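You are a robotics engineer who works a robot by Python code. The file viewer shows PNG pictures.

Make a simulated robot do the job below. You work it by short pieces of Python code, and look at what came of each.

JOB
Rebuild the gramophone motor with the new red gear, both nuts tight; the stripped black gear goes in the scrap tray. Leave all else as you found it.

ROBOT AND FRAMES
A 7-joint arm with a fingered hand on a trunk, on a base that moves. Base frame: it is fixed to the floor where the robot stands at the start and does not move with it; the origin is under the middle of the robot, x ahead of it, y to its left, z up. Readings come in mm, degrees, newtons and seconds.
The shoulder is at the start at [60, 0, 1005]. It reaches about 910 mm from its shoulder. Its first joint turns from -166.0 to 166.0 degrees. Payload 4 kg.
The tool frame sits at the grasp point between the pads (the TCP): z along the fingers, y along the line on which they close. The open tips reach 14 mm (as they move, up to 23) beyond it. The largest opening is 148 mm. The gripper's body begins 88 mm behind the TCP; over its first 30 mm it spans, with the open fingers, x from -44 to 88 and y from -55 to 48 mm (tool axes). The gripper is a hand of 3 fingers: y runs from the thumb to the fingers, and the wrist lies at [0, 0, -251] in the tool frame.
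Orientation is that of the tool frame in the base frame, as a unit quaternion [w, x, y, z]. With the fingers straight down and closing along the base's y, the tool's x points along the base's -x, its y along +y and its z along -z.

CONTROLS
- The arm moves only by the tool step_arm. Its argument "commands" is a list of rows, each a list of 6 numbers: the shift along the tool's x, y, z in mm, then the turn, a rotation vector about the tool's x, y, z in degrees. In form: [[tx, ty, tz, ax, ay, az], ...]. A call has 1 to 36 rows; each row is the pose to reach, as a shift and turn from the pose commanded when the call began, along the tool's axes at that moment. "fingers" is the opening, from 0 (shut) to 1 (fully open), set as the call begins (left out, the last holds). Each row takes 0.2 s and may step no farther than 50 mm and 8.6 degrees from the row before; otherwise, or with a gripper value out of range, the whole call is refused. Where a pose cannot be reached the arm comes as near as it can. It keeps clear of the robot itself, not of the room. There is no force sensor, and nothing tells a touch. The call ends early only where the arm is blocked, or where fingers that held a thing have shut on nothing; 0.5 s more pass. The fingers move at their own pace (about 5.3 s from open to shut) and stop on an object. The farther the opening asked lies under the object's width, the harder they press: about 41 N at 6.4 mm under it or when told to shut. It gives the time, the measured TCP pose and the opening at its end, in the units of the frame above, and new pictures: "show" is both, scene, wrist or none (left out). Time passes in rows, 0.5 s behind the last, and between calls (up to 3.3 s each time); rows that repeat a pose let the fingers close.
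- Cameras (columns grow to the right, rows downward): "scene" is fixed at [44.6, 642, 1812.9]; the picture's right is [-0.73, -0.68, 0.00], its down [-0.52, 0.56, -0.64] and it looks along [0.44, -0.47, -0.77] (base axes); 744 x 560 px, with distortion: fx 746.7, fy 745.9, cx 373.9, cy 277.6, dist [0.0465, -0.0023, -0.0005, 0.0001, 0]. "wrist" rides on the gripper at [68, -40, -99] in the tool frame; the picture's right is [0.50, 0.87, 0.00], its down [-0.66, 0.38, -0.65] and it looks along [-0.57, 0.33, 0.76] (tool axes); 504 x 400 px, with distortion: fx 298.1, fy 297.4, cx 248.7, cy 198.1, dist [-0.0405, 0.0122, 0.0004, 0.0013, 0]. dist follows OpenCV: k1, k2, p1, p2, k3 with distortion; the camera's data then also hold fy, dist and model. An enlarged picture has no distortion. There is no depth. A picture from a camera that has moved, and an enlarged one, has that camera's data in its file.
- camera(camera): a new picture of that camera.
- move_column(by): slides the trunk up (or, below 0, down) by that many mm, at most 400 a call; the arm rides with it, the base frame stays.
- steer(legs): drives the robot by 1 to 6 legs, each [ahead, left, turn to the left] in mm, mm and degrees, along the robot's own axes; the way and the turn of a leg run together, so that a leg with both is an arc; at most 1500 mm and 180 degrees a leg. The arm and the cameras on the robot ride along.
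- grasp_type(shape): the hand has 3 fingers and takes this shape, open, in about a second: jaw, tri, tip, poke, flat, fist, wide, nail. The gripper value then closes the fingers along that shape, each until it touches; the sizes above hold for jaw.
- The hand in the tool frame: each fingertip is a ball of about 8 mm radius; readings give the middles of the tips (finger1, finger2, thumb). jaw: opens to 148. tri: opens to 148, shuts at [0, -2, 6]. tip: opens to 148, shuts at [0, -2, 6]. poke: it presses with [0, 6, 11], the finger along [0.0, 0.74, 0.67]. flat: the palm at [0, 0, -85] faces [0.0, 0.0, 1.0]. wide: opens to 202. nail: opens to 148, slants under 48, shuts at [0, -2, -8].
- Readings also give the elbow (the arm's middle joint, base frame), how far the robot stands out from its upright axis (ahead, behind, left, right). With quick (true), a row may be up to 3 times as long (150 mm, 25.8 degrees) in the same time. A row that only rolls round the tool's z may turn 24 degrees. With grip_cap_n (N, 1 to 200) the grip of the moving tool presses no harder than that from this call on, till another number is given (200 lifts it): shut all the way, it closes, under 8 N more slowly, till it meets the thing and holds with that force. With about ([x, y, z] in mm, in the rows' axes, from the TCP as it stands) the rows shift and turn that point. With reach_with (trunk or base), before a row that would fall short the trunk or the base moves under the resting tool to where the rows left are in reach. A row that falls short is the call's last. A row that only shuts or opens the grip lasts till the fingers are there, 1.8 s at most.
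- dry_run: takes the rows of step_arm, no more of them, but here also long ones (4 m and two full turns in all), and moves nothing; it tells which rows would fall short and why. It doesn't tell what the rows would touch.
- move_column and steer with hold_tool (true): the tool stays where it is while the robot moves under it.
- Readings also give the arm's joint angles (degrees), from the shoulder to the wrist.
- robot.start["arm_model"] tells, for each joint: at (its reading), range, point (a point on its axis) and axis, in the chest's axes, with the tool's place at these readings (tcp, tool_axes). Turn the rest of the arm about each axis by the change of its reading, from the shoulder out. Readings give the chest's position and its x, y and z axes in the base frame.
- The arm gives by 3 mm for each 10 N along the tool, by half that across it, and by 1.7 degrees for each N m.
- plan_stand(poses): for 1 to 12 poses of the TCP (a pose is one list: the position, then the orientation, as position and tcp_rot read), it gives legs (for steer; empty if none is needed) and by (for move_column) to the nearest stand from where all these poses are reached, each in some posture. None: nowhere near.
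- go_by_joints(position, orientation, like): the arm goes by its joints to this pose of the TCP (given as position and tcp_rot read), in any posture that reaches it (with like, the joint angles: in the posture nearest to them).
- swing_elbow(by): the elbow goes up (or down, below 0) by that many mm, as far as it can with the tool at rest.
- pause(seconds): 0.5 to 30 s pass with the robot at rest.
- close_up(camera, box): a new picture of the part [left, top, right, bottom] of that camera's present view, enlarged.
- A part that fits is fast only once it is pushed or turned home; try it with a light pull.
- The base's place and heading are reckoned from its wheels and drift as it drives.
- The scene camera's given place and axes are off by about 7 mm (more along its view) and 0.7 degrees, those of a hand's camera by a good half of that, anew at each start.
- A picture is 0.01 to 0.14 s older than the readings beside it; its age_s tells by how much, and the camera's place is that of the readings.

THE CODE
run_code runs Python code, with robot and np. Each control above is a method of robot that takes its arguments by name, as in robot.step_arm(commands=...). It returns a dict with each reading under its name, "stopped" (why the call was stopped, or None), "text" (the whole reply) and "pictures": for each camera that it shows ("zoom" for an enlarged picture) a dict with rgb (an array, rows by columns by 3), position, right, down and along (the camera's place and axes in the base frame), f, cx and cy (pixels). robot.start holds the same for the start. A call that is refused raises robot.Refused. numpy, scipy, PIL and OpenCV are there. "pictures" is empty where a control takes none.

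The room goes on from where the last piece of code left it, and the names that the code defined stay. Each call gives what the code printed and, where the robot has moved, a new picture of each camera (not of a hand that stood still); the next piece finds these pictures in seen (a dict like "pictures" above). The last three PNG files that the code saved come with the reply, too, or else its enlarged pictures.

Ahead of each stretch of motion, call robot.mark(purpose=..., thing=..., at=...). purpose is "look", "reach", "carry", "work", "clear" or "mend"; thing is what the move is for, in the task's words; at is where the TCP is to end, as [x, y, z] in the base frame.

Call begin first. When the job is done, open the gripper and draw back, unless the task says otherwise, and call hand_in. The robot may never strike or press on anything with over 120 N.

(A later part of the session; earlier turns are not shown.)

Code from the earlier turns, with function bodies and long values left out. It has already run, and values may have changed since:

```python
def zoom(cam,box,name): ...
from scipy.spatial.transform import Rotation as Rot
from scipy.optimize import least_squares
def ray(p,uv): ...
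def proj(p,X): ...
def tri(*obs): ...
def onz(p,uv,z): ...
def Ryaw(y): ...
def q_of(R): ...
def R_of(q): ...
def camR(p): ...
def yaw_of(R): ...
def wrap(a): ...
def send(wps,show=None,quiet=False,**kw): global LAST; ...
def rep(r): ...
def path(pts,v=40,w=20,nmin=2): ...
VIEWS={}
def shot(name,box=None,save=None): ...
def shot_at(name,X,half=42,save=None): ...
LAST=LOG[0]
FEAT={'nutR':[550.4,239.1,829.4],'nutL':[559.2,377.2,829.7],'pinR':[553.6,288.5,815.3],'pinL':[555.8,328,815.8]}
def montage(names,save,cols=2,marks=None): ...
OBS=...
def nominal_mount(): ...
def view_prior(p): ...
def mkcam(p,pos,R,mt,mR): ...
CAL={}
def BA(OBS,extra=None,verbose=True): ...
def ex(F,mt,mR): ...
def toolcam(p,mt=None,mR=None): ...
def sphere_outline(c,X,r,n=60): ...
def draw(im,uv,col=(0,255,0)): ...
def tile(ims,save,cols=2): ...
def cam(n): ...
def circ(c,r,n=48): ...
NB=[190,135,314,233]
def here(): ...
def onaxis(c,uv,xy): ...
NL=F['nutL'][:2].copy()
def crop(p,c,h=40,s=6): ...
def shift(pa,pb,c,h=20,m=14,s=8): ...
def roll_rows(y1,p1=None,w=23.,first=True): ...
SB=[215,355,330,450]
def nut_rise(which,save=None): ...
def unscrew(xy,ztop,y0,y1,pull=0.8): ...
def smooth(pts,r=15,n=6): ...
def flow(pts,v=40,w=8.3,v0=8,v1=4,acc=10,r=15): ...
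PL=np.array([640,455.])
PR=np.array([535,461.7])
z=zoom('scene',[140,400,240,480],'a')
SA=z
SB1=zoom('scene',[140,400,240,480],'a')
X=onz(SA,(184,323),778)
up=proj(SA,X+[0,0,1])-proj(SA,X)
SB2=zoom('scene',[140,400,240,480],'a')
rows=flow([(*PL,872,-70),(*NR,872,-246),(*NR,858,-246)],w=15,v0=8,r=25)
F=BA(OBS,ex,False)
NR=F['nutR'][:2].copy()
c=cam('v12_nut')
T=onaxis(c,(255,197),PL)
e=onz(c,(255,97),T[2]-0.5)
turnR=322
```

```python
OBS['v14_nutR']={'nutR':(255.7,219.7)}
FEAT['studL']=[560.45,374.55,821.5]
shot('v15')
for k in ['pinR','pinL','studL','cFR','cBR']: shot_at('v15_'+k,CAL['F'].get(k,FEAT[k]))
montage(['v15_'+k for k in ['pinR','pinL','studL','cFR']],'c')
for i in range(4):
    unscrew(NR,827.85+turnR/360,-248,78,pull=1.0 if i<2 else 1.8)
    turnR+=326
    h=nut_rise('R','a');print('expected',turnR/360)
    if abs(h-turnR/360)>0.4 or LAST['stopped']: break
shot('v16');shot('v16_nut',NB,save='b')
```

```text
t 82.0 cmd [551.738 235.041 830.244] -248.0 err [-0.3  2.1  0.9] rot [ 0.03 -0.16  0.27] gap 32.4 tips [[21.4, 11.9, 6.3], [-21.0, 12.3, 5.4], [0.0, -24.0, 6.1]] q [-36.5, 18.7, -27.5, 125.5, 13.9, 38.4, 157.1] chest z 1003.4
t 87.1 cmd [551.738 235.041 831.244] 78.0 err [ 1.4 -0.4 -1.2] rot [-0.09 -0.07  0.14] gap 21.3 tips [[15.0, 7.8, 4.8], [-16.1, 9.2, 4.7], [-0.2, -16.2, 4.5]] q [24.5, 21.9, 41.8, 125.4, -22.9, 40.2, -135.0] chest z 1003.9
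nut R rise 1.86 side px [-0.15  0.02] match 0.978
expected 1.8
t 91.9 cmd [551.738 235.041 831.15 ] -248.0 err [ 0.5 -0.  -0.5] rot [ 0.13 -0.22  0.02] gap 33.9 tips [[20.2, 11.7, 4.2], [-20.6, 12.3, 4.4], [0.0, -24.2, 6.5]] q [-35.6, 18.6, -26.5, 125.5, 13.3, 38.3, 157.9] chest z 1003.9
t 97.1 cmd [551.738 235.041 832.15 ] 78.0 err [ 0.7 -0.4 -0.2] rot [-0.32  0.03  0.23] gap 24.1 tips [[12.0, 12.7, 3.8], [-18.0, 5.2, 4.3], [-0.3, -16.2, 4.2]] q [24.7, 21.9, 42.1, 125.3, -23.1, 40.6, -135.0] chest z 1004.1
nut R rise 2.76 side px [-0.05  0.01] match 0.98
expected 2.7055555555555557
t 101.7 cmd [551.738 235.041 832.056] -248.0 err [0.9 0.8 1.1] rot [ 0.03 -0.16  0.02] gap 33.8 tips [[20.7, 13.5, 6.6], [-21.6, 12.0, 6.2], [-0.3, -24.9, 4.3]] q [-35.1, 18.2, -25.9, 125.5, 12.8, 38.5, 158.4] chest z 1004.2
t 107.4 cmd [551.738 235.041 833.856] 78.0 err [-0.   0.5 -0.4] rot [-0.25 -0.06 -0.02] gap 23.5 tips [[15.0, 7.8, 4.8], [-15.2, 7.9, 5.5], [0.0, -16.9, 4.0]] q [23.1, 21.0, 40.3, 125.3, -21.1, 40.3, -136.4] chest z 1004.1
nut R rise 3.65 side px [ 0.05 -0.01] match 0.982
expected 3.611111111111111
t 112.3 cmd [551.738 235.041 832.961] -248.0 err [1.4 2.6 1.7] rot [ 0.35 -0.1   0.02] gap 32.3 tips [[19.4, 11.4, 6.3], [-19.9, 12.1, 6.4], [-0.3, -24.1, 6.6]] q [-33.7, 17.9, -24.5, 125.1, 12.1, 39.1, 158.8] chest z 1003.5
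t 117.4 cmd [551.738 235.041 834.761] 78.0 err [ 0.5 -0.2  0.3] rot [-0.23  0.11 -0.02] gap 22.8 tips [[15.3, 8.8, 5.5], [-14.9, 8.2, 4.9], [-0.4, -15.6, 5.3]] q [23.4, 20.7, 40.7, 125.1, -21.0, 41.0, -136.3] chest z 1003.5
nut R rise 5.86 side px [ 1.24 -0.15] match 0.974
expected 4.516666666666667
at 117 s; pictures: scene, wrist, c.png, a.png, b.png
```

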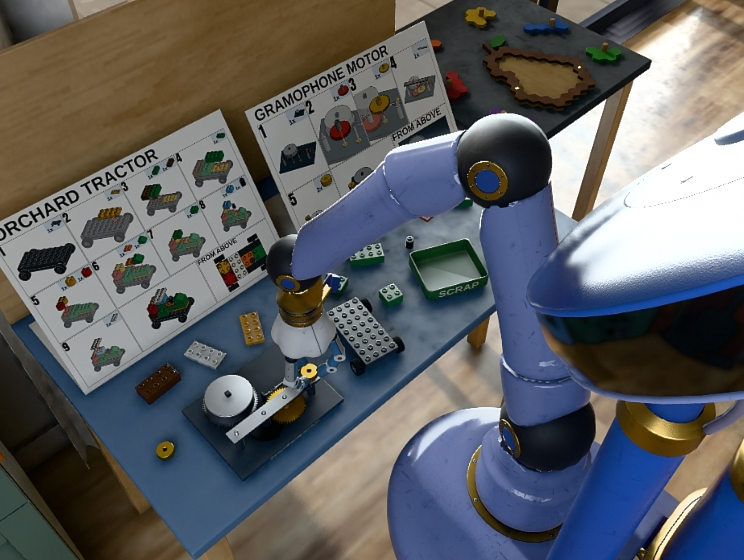

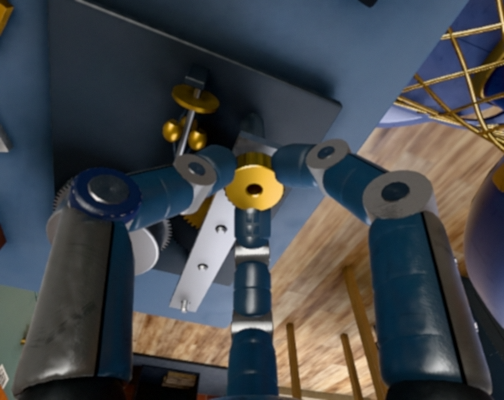

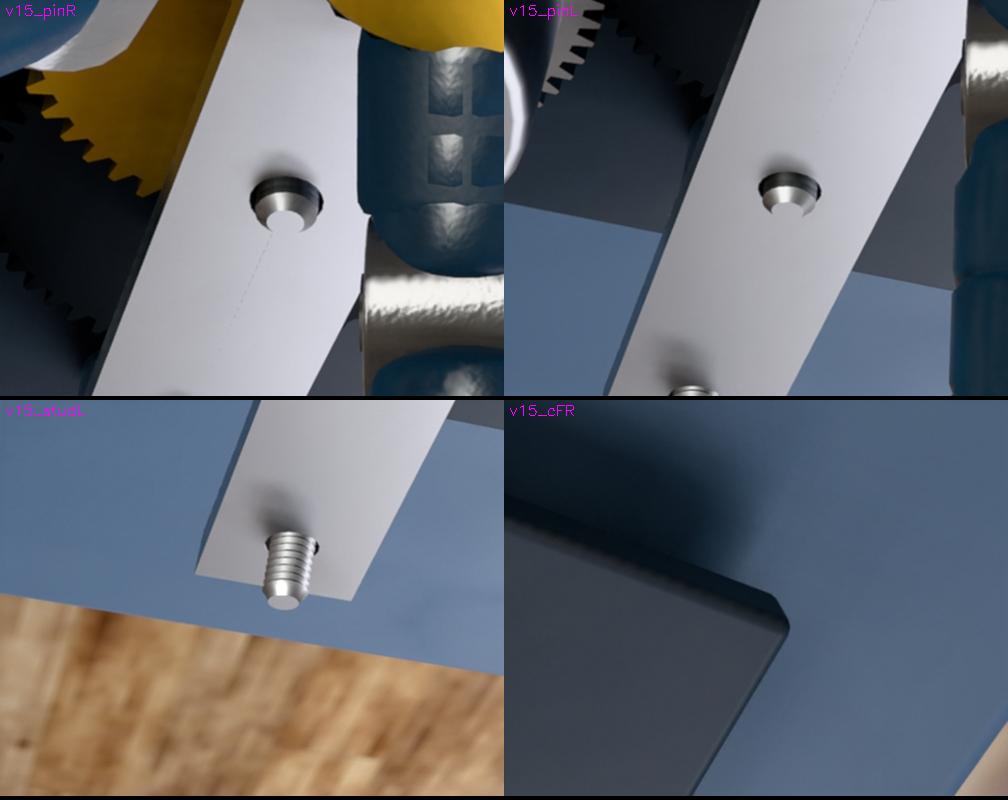

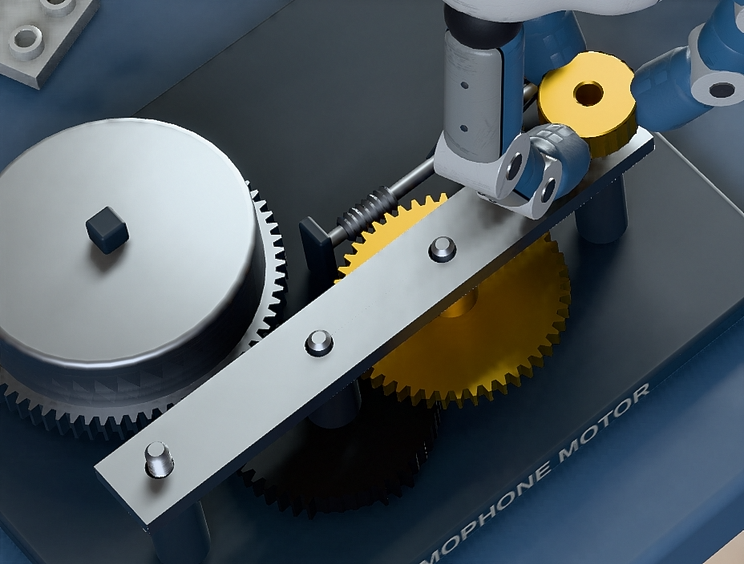

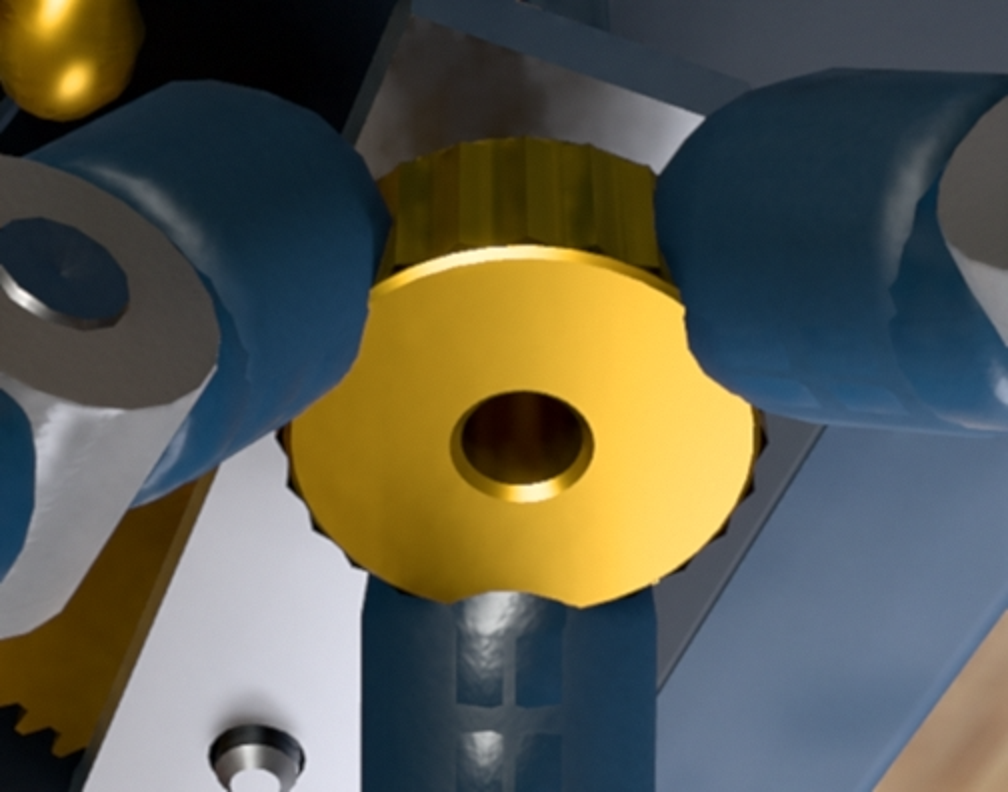

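```python
OBS.update({'v15_pinR':{'pinR':(285,222)},'v15_pinL':{'pinL':(283,211)},'v15_studL':{'studL':(283.5,202.5)},'v15_cFR':{'cFR':(284,230)}})
robot.mark(purpose='carry',thing='right nut',at=[*PR,776])
rows=flow([(*NR,862,78),(*PR,858,82),(*PR,776,82)],v0=4,v1=3,acc=9,r=18);print(len(rows))
r=send(rows)
shot('g2_nut',NB)
robot.mark(purpose='clear',thing='right nut',at=[*PR,850])
r=send([here()],fingers=0.3)
shot('v17');shot('v17_nut',NB)
robot.mark(purpose='reach',thing='bridge',at=[549.8,305.2,862])
r=send(flow([(*PR,866,82),(549.8,305.2,862,86.4)],r=25))
shot('v18',save='a')
FEAT['studR']=[*NR,821.5]
ks=['pinR','pinL','studL','studR']
for k in ks: shot_at('v18_'+k,CAL['F'].get(k,FEAT[k]))
montage(['v18_'+k for k in ks]+['g2_nut','v17_nut'],'b',3)
```

```text
14
t 120.6 cmd [535.  461.7 776. ] 82.0 err [0.5 0.7 0.2] rot [-0.09 -0.08 -0.03] gap 22.8 tips [[15.3, 8.8, 5.5], [-14.9, 8.2, 4.9], [-0.4, -15.6, 5.3]] q [-14.4, 40.5, 36.2, 106.8, -33.7, 43.9, -102.7] chest z 1003.5
t 122.0 cmd [535.  461.7 776. ] 82.0 err [0.7 0.6 0. ] rot [-0.17 -0.15 -0.11] gap 43.6 tips [[26.4, 15.0, 6.2], [-26.1, 14.6, 6.1], [0.0, -30.2, 6.4]] q [-14.4, 40.6, 36.1, 106.8, -33.8, 43.8, -102.7] chest z 1003.5
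t 124.7 cmd [549.8 305.2 862. ] 86.4 err [0.  1.2 0.8] rot [ 0.25  0.07 -0.13] gap 43.6 tips [[26.4, 15.0, 6.2], [-26.1, 14.6, 6.1], [0.0, -30.2, 6.4]] q [17.4, 21.2, 46.5, 119.9, -20.8, 47.0, -134.7] chest z 1003.5
at 125 s; pictures: scene, wrist, a.png, b.png
```

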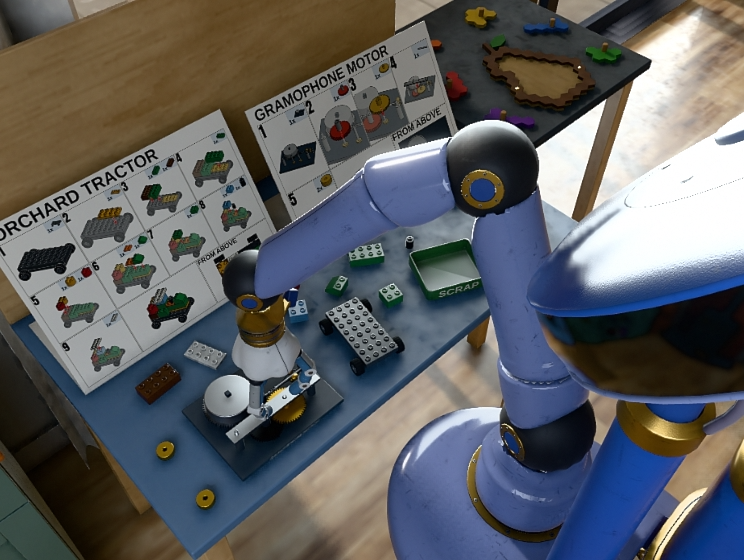

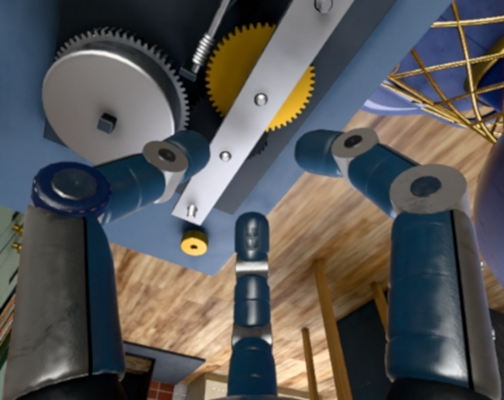

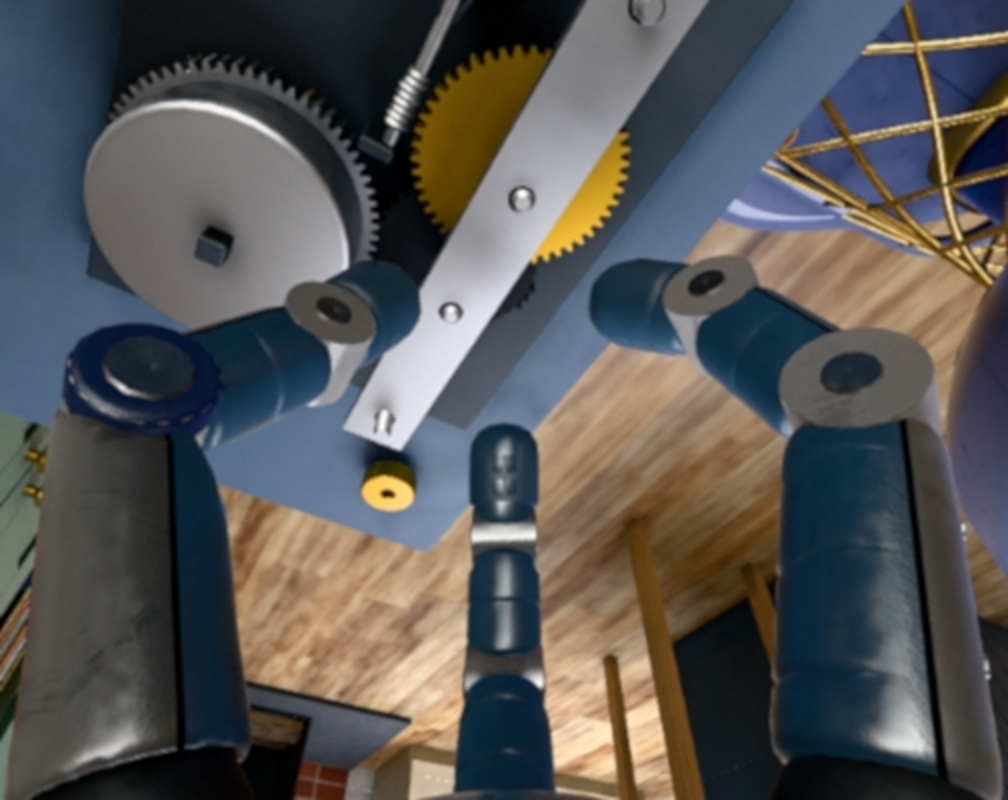

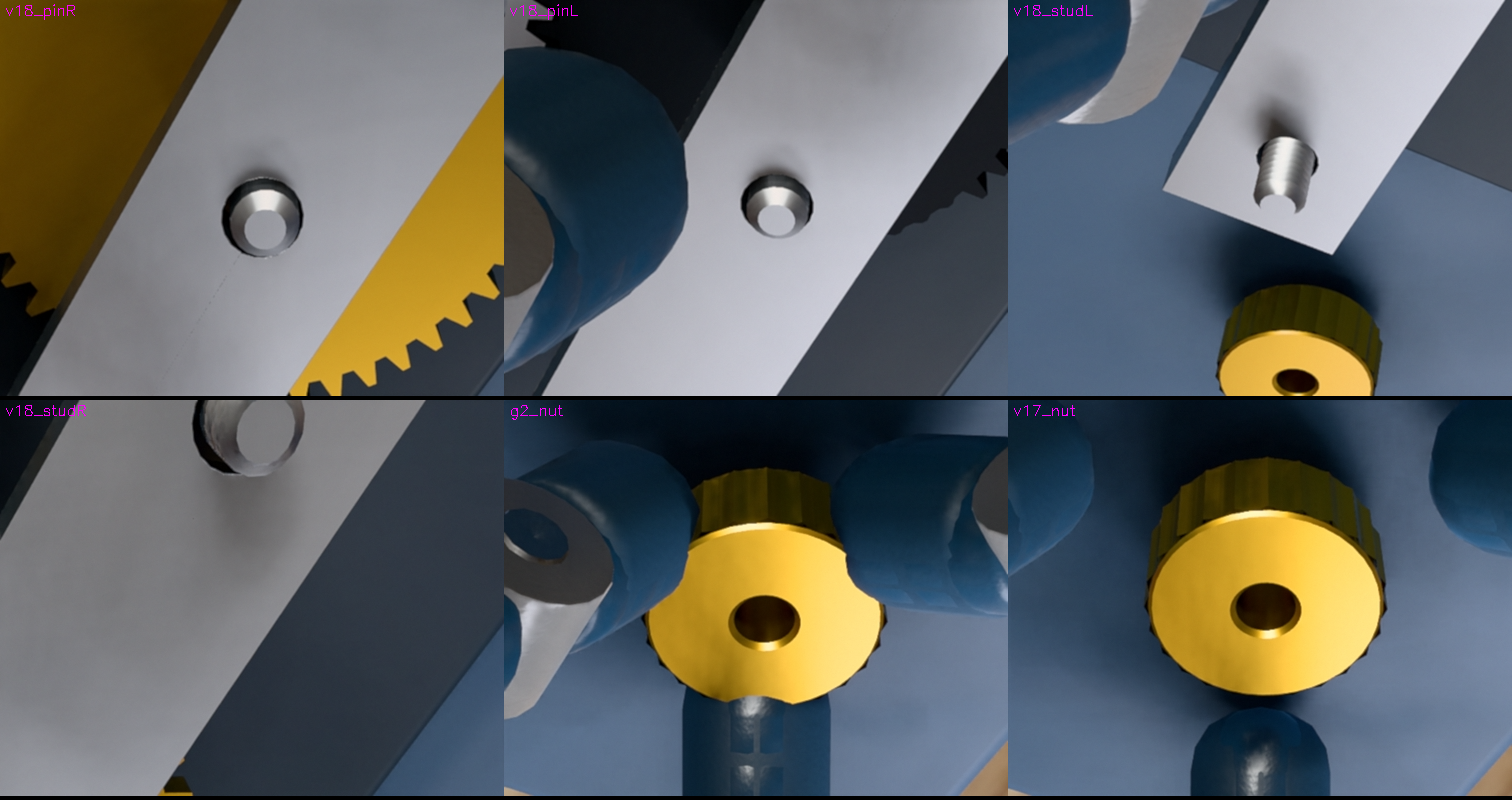

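```python
OBS.update({'v18_pinR':{'pinR':(264.7,229.3)},'v18_pinL':{'pinL':(272.3,220.5)},'v18_studL':{'studL':(269.5,205.5),'parkR':(288,382.5)},'v18_studR':{'studR':(265.5,32)},'v17_nut':{'parkR':(258,210.5)}})
FEAT['parkR']=[*PR,772.6]
def ex(F,mt,mR):
    return np.r_[F['nutL'][2]-F['nutR'][2],F['pinL'][2]-F['pinR'][2],F['studL'][2]-F['studR'][2],(F['studL']-F['nutL'])[:2],(F['studR']-F['nutR'])[:2],(F['cFL'][2]-F['cFR'][2])/4,(F['cFL'][2]-F['cBL'][2])/4,(F['cFL'][2]-F['cBR'][2])/4]/0.1
F=BA(OBS,ex)
def fitcircle(obs,x0):
    def f(x): return [np.linalg.norm(onz(c,uv,x[2])[:2]-x[:2])-x[3] for c,uvs in obs for uv in uvs]
    s=least_squares(f,x0);return s.x,np.abs(s.fun).max()
print('drum',fitcircle([(cam('v18'),[(42.5,95),(60,58),(95,50),(135,66),(165,100),(174,128),(60,140)]),(cam('v3'),[(228,12),(252,48),(295,60),(340,48),(372,12)]),(cam('v1'),[(165,175),(233,175),(200,201)]),(cam('v6'),[(45,10),(75,68),(150,110),(220,85),(245,20)]),(cam('v5'),[(305,205),(350,249),(320,238)])],[621,337,810,38]))
print('brass',fitcircle([(cam('v18'),[(205.5,80),(220,42),(260,23),(315,75),(297,117),(273,130),(214,108)]),(cam('v2'),[(219,170),(237,146),(286,172),(272,194),(230,188)]),(cam('v4'),[(369,120),(400,77),(445,61),(496,95)])],[554.6,285,790,29]))
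# finger knuckles: side discs lie about 9.5 mm off each finger's plane
def onplane(c,uv,n,d):
    o,v=ray(c,uv);n=np.array(n,float);return o+v*(d-o@n)/(v@n)
for n,a,b in [('v18',(167.5,155),(75,182)),('v6',(197,168),(106,188))]:
    c=toolcam(VIEWS[n]);print(n,VIEWS[n]['tips'][2],onplane(c,a,[1,0,0],10),onplane(c,b,[1,0,0],12))
```

```text
res v1 cBL [0.761 1.705]
cost 50.398896266847444 mount [ 2.589 -2.831 -0.096  0.1   -0.37  -0.03 ] sd [0.357 0.322 2.987 0.086 0.083 0.106] off [-0.075  0.438  0.426]
v1 [ 0.132 -0.007  0.001  0.03  -0.058  0.016]
v13 [-0.243  0.174  0.195  0.003  0.002  0.   ]
v14 [ 0.157 -0.059  0.226  0.     0.    -0.   ]
v15 [-0.147  0.084 -0.322 -0.028 -0.005 -0.019]
v17 [ 0.028  0.14   0.184 -0.     0.    -0.   ]
v18 [-0.275  0.064  0.561  0.033  0.01   0.026]
v2 [-0.2    0.152  0.086 -0.002  0.023 -0.022]
v3 [-0.162 -0.423  0.298 -0.036 -0.001 -0.009]
v4 [ 0.009 -0.148  0.141 -0.001  0.012  0.023]
v5 [ 0.026  0.173 -0.39   0.054  0.017 -0.01 ]
v6 [ 0.674 -0.143 -0.973 -0.003 -0.005 -0.002]
bBL [572.309 385.766 812.877] [0.224 0.209 3.018]
cBL [675.818 396.229 771.367] [0.429 0.361 3.05 ]
cBR [663.561 198.915 771.311] [0.645 0.831 3.068]
cFL [518.51  406.261 771.21 ] [0.303 0.267 3.046]
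cFR [505.752 209.062 771.202] [0.379 0.367 3.044]
nutL [560.527 374.539 827.66 ] [0.186 0.183 3.008]
nutR [551.64  235.051 827.653] [0.243 0.234 3.008]
parkR [535.05  460.881 773.877] [0.541 1.463 3.411]
pinL [557.26  324.852 815.734] [0.173 0.174 3.01 ]
pinR [554.734 284.865 815.759] [0.194 0.197 3.009]
studL [560.523 374.519 820.809] [0.192 0.207 3.019]
studR [551.597 235.099 820.821] [0.248 0.244 3.021]
drum (array([626.201, 338.827, 801.921,  37.607]), np.float64(1.5744375642333637))
brass (array([554.84 , 285.231, 789.74 ,  31.063]), np.float64(2.571279363998652))
v18 [0.0, -30.2, 6.4] [ 10.    -39.128 -14.42 ] [ 12.    -57.17  -42.955]
v6 [0.1, -16.2, 5.0] [ 10.    -28.359 -14.349] [ 12.    -50.372 -41.073]
at 125 s; pictures: none, as the robot has not moved
```

```python
NL=F['studL'][:2].copy();NR=F['studR'][:2].copy();BC=(NL+NR)/2;VV=(NL-NR)/np.linalg.norm(NL-NR);UU=np.array([VV[1],-VV[0]]);BY=np.degrees(np.arctan2(VV[1],VV[0]));print(BC,BY,np.linalg.norm(NL-NR))
G=BC-6*UU
robot.mark(purpose='reach',thing='bridge',at=[*G,815])
r=send(flow([(*G,815,BY)],v=16),fingers=0.34)
shot('v19');shot('v19_end',[170,215,280,302]);shot('v19_mid',[200,90,340,201])
r=send([here()],fingers=0.0,grip_cap_n=16)
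shot('v20');shot('v20_end',[170,215,280,302]);shot('v20_mid',[200,90,340,201])
montage(['v19','v19_end','v19_mid','v20','v20_end','v20_mid'],'b',3)
z=zoom('scene',SB,'a')
```

```text
[556.06  304.809] 86.33671549494451 139.70486338131167
t 125.9 cmd [550.072 305.192 815.   ] 86.3 err [-0.4  0.5  0.8] rot [ 0.17  0.16 -0.06] gap 50.1 tips [[29.2, 15.8, 6.1], [-28.4, 16.6, 6.7], [0.8, -33.0, 5.9]] q [12.9, 27.0, 41.7, 122.0, -27.4, 40.6, -129.2] chest z 1003.5
t 127.8 cmd [550.072 305.192 815.   ] 86.3 err [-0.9  0.8  0.5] rot [ 0.17  0.16 -0.06] gap 24.6 tips [[6.8, 8.9, 1.5], [-5.7, 8.8, 1.4], [0.4, -22.8, 5.9]] q [12.9, 27.0, 41.7, 122.1, -27.4, 40.4, -129.1] chest z 1003.5
at 128 s; pictures: scene, wrist, b.png, a.png
```

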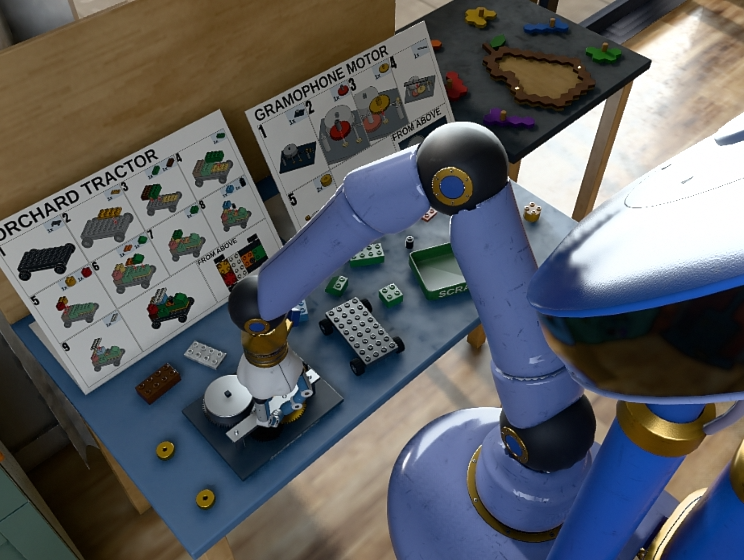

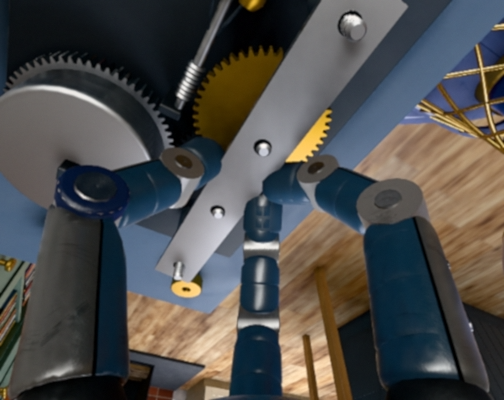

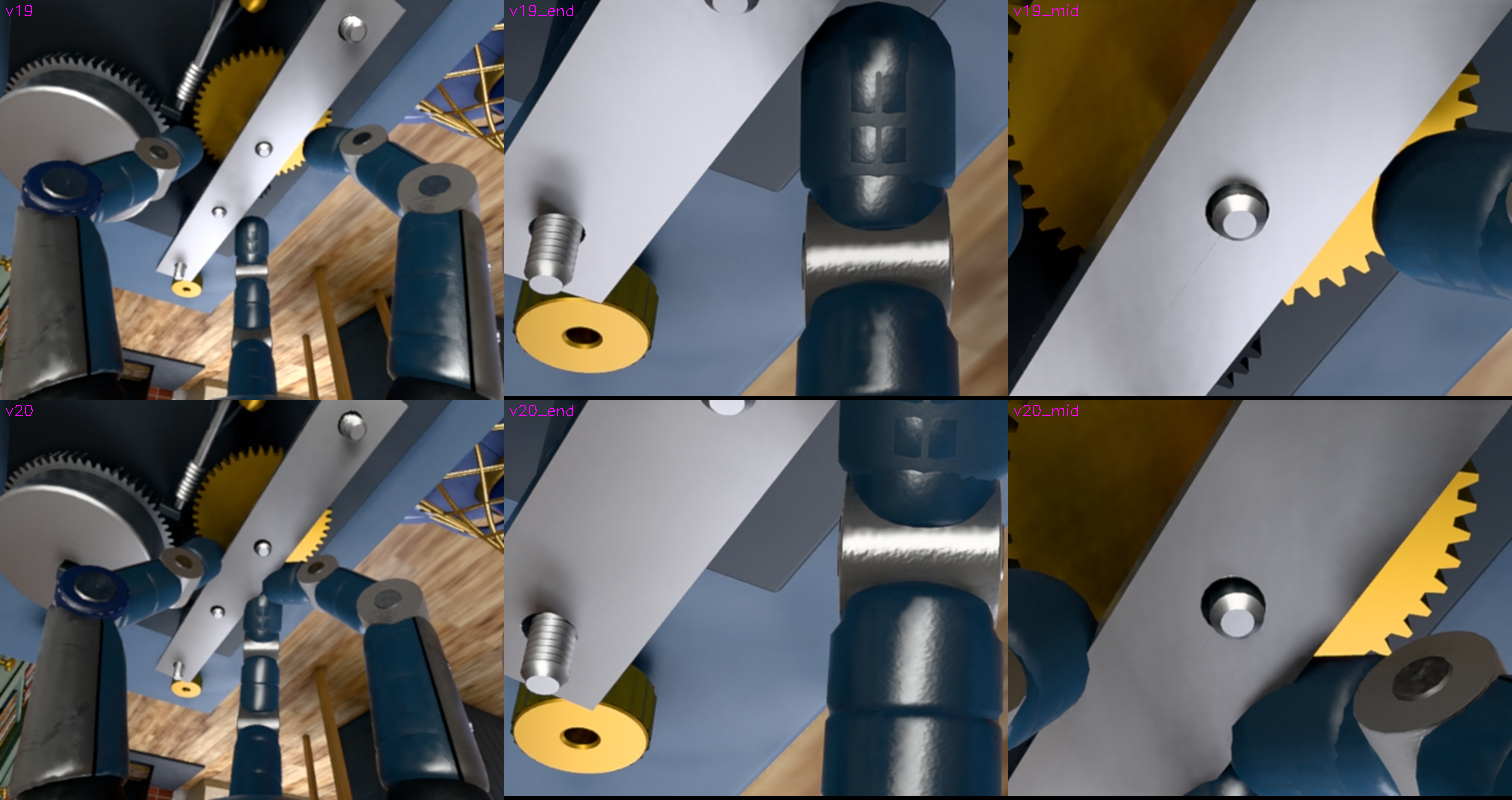

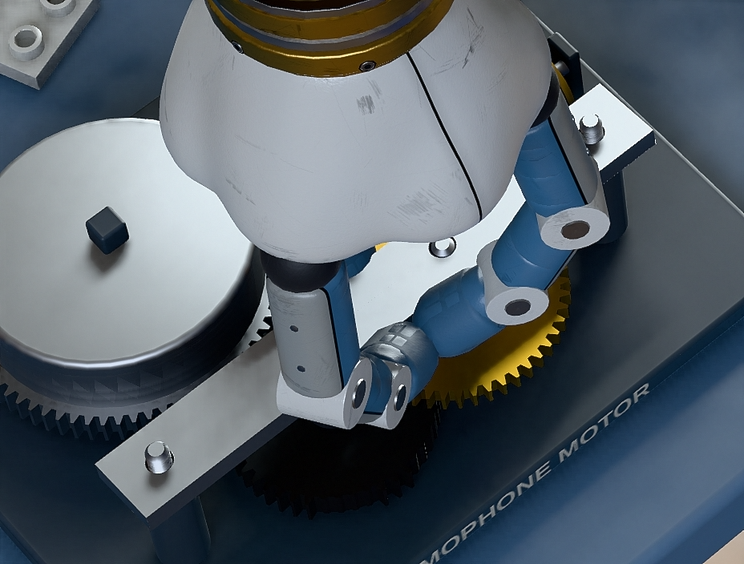

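```python
robot.mark(purpose='mend',thing='bridge',at=[*G,814.2])
r=send([here(),(*G,814.2,BY)],fingers=0.29)
r=send([here()],fingers=0.0,grip_cap_n=6)
shot('v21');shot('v21_end',[170,215,280,302]);shot('v21_mid',[200,90,340,201])
montage(['v19','v19_end','v19_mid','v21','v21_end','v21_mid'],'b',3)
z=zoom('scene',SB,'a')
```

```text
t 129.1 cmd [550.072 305.192 814.2  ] 86.3 err [-0.4  1.3  0.8] rot [ 0.25  0.07 -0.06] gap 44.2 tips [[26.2, 14.7, 6.2], [-26.0, 15.1, 6.3], [0.2, -30.4, 6.1]] q [12.7, 27.1, 41.6, 122.0, -27.5, 40.3, -129.0] chest z 1003.5
t 130.9 cmd [550.072 305.192 814.2  ] 86.3 err [-0.4  0.6  0.5] rot [ 0.25  0.07 -0.06] gap 25.9 tips [[12.9, 10.1, 4.1], [-11.1, 10.1, 4.9], [0.1, -24.0, 6.6]] q [12.7, 27.1, 41.5, 122.1, -27.6, 40.3, -129.0] chest z 1003.5
at 131 s; pictures: scene, wrist, b.png, a.png
```

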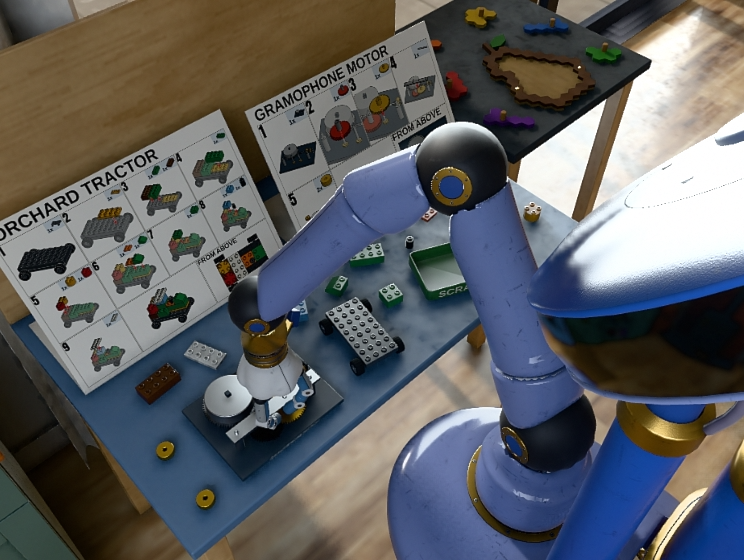

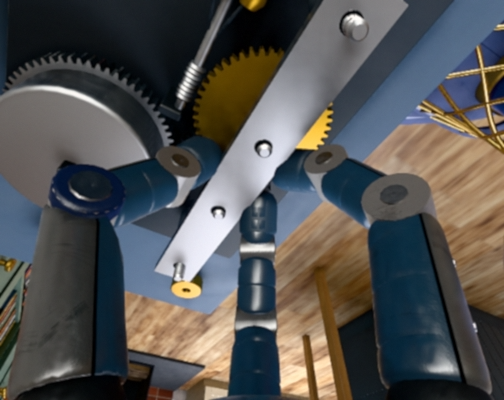

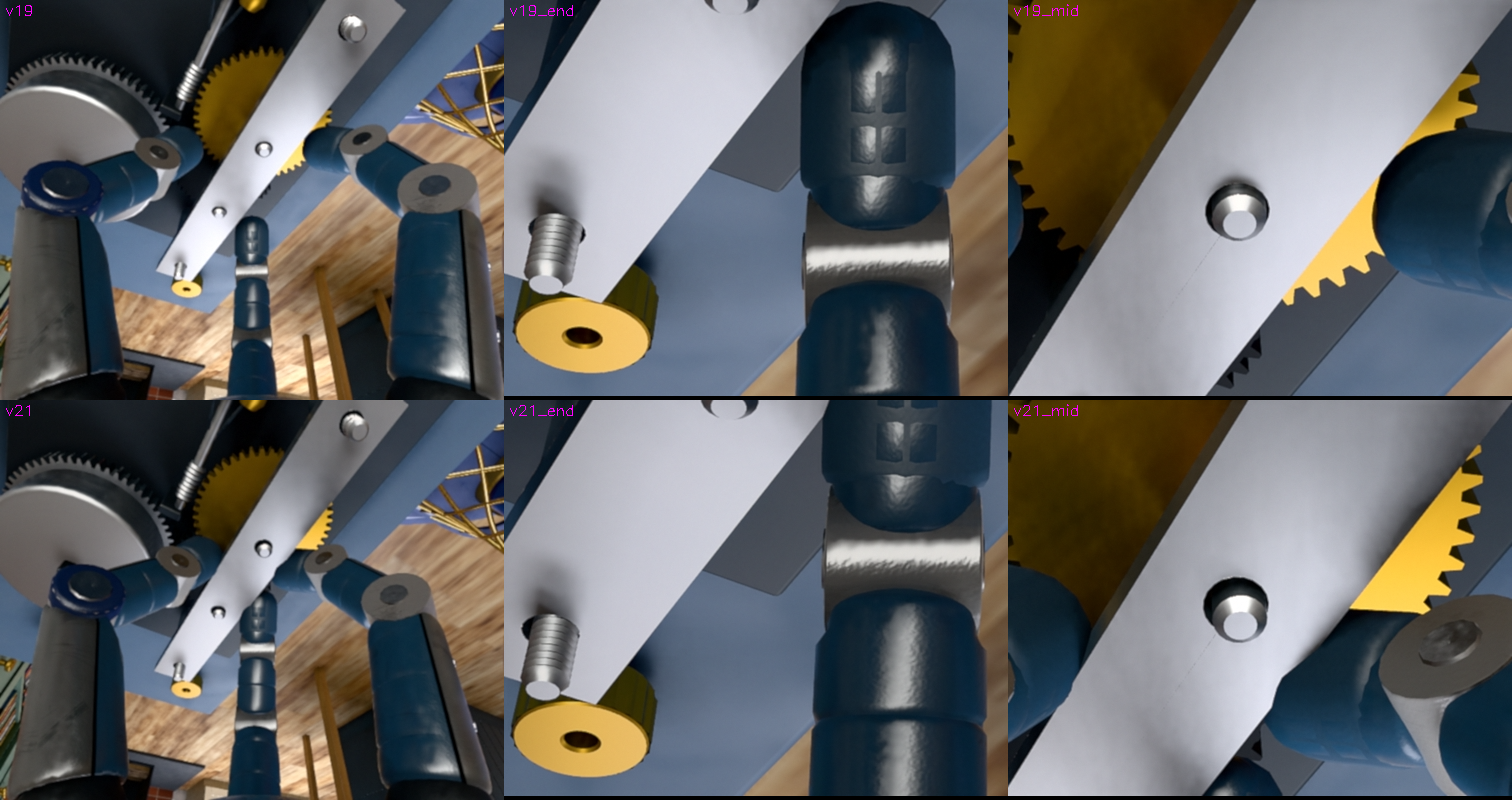

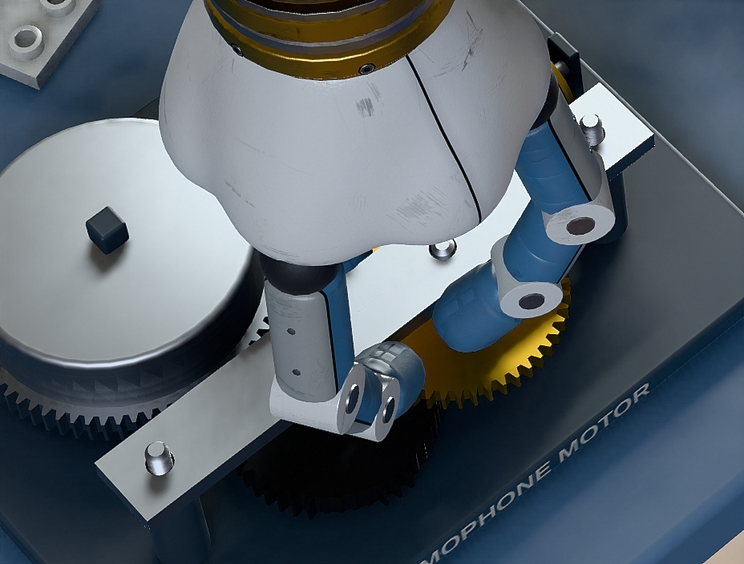

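```python
OBS['v19_end']={'studL':(42.5,285),'parkR':(78.5,338)};OBS['v19_mid']={'pinR':(231.5,224.5)}
G2=BC-6.6*UU
robot.mark(purpose='carry',thing='bridge',at=[*G2,838])
r=send([(*G2,z,BY) for z in (815,817,820,823.5,827,831,835,838)])
shot('v22');shot('v22_end',[140,215,250,302]);shot('v22_mid',[200,90,340,201]);shot('v22_top',[300,0,420,95])
montage(['v22','v22_end','v22_mid','v22_top'],'b',2)
z=zoom('scene',SB,'a')
```

```text
t 133.5 cmd [549.474 305.23  838.   ] 86.3 err [1.  1.1 0.6] rot [ 0.25  0.07 -0.06] gap 26.6 tips [[11.9, 9.1, 4.8], [-9.4, 8.6, 4.3], [0.3, -25.6, 6.3]] q [15.1, 24.2, 44.2, 121.0, -24.2, 43.7, -131.7] chest z 1003.5
at 134 s; pictures: scene, wrist, b.png, a.png
```

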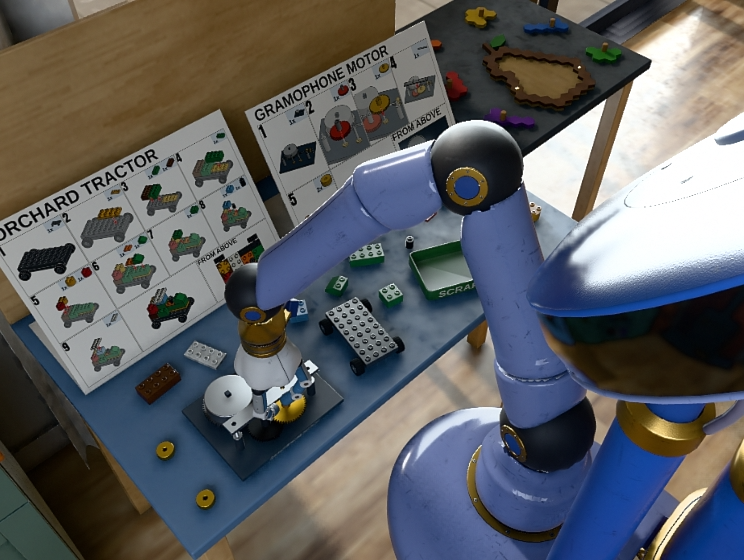

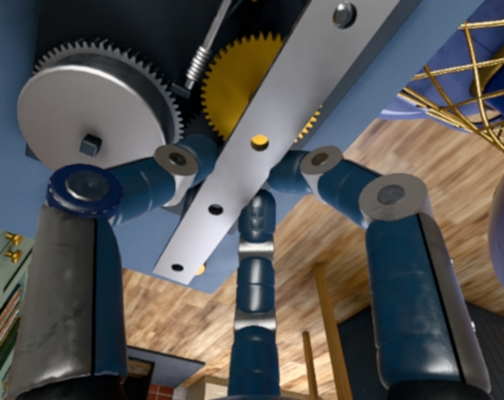

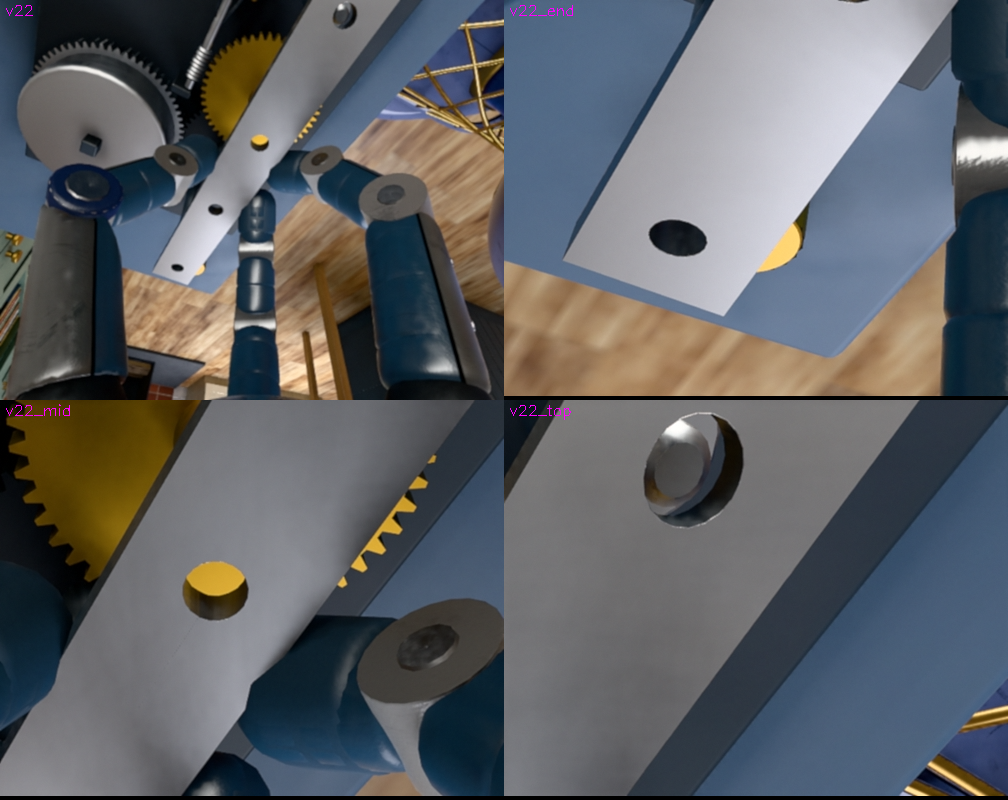

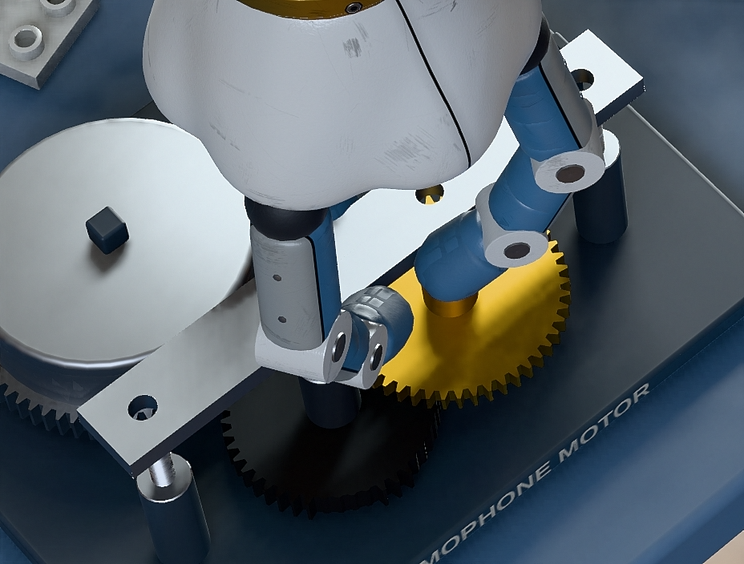

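```python
F=BA(OBS,ex,False);print(F['parkR'])
BP=np.array([588.0,466.6])
robot.mark(purpose='carry',thing='bridge',at=[*BP,780.5])
rows=flow([(*G2,853,BY-3),(*BP,850,-3.4),(*BP,780.5,-3.4)],v=28,v0=7,v1=3,acc=7,r=14);print(len(rows))
r=send(rows)
shot('v23');shot('v23_end',[140,215,250,302]);shot('v23_mid',[200,90,340,201]);shot('v23_top',[280,0,400,95])
montage(['v23','v23_end','v23_mid','v23_top'],'b',2)
S3=zoom('scene',SB,'a')
```

```text
[534.946 461.311 773.316]
18
t 137.5 cmd [588.  466.6 780.5] -3.4 err [0.1 1.1 1.4] rot [ 0.11 -0.23  0.08] gap 26.2 tips [[11.7, 8.0, 4.6], [-10.2, 7.7, 4.9], [0.3, -25.6, 6.3]] q [-24.0, 41.3, 19.8, 96.4, -18.6, 45.2, -34.2] chest z 1003.5
at 138 s; pictures: scene, wrist, b.png, a.png
```

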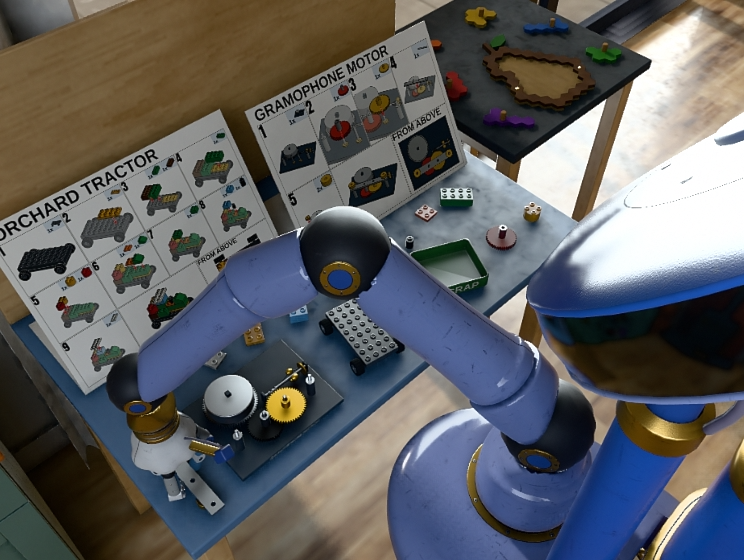

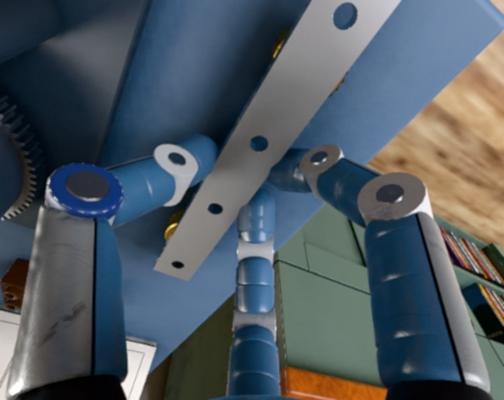

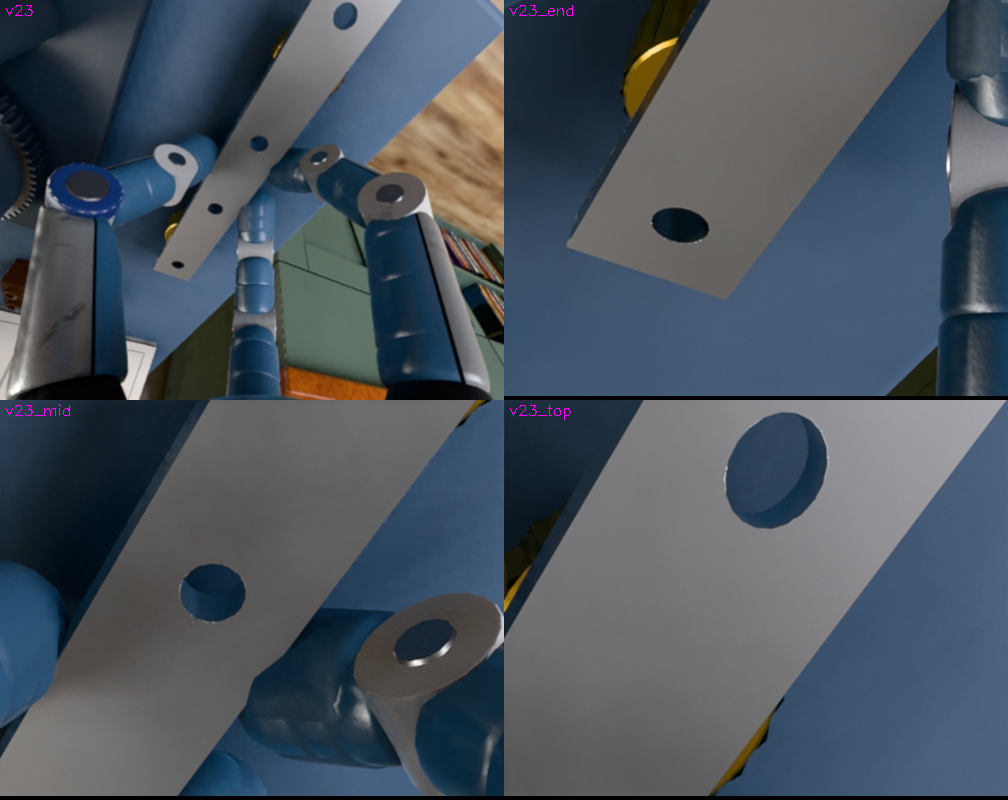

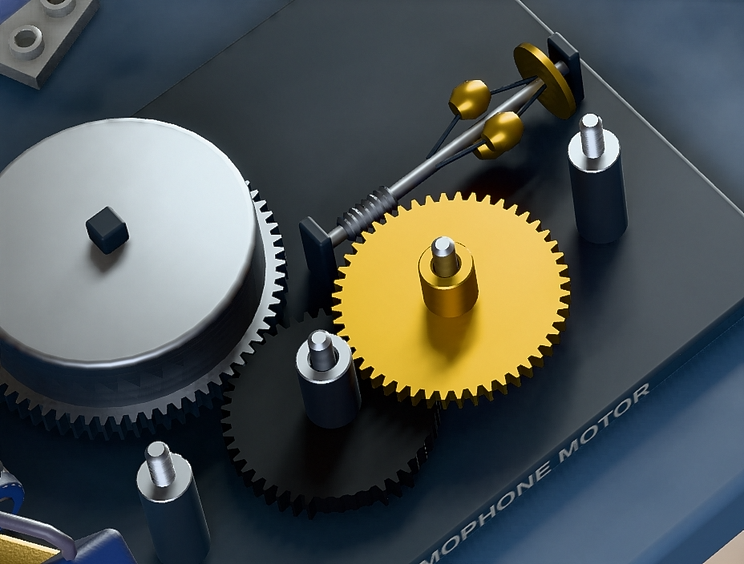

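```python
HL=69.8
BM={'hL':(0,HL,0),'hR':(0,-HL,0),'pL':(0,20,0),'pR':(0,-20,0),'bBL':(11,HL+12,0),'bFL':(-11,HL+12,0),'bBR':(11,-HL-12,0),'bFR':(-11,-HL-12,0)}
def bridge_pose(obs,edges,c0,yaw0,camf=None):
    camf=camf or cam
    def T(x): return Rot.from_euler('z',yaw0-90+x[5],degrees=True)*Rot.from_rotvec([x[3],x[4],0],degrees=True)
    def f(x):
        R=T(x);res=[proj(camf(n),x[:3]+R.apply(BM[k]))-np.array(uv) for n,k,uv in obs]
        for n,side,uv in edges:
            a,b=proj(camf(n),x[:3]+R.apply([(11*side,-60,0),(11*side,60,0)]));d=(b-a)/np.linalg.norm(b-a);e=np.array(uv)-a;res.append([d[0]*e[1]-d[1]*e[0]])
        return np.concatenate(res)
    s=least_squares(f,np.r_[c0,0,0,0]);R=T(s.x);sd=np.sqrt(np.diag(np.linalg.inv(s.jac.T@s.jac)))
    print('centre top',s.x[:3],'pitch,roll,yaw',s.x[3:]+[0,0,yaw0],'sd',sd,'res',np.abs(s.fun).max().round(2))
    print('  hL',s.x[:3]+R.apply(BM['hL']),'hR',s.x[:3]+R.apply(BM['hR']))
    return s.x[:3],R
bridge_pose([('v22_end','hL',(174,237.5)),('v22_end','bBL',(60,260)),('v22_end','bFL',(220,316)),('v22_mid','pR',(215.5,191)),('v22_top','hR',(189.5,70))],[('v22_top',-1,(415,0)),('v22_top',-1,(122,395)),('v22_top',1,(60,0))],[558,305,836],BY)
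bridge_pose([('v23_end','hL',(176,225)),('v23_end','bBL',(63,246)),('v23_end','bFL',(222,299)),('v23_mid','pR',(212.5,193)),('v23_top','hR',(272,70.5))],[('v23_top',-1,(495,0)),('v23_top',-1,(206,395)),('v23_top',1,(139,0)),('v23_top',1,(0,234))],[587,458,779],-3.4)
```

```text
centre top [558.568 303.762 836.199] pitch,roll,yaw [ 1.658  3.026 86.876] sd [0.065 0.06  0.169 0.124 0.49  0.047] res 0.93
  hL [562.424 373.426 838.218] hR [554.712 234.098 834.18 ]
centre top [586.648 457.837 778.749] pitch,roll,yaw [ 0.159  1.642 -2.514] sd [0.06  0.061 0.167 0.119 0.476 0.047] res 3.45
  hL [656.38  454.773 778.943] hR [516.915 460.901 778.556]
at 138 s; pictures: none, as the robot has not moved
```

```python
robot.mark(purpose='clear',thing='bridge',at=[*BP,850])
r=send([here()],fingers=0.32)
shot('v24');shot('v24_end',[140,215,250,302]);shot('v24_mid',[200,90,340,201]);shot('v24_top',[280,0,400,95])
montage(['v24','v24_end','v24_mid','v24_top'],'b',2)
PRG=F['pinR'][:2].copy();PLG=F['pinL'][:2].copy();GY=-93.7
robot.mark(purpose='reach',thing='brass gear',at=[*PRG,845])
r=send(flow([(*BP,858,-6),(*PRG,858,GY),(*PRG,845,GY)],w=12,r=20),quick=True)
shot('v25',save='a')
ks=['pinR','pinL','studL','studR']
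for k in ks: shot_at('v25_'+k,CAL['F'][k])
montage(['v25_'+k for k in ks],'c',2)
```

```text
t 138.8 cmd [588.  466.6 780.5] -3.4 err [0.2 1.  1.1] rot [-0.23 -0.11  0.19] gap 47.3 tips [[26.0, 14.8, 5.0], [-26.9, 16.0, 6.7], [-0.2, -31.4, 5.9]] q [-24.1, 41.7, 19.8, 95.8, -18.5, 46.0, -34.3] chest z 1003.5
t 141.9 cmd [554.796 284.859 845.   ] -93.7 err [ 0.7  0.9 -0.6] rot [-0.09 -0.24 -0.11] gap 47.4 tips [[27.0, 16.0, 6.3], [-27.2, 15.7, 5.7], [-0.2, -31.4, 5.9]] q [-18.2, 17.3, 1.6, 121.5, -1.0, 41.2, 24.3] chest z 1003.5
at 142 s; pictures: scene, wrist, b.png, a.png, c.png
```

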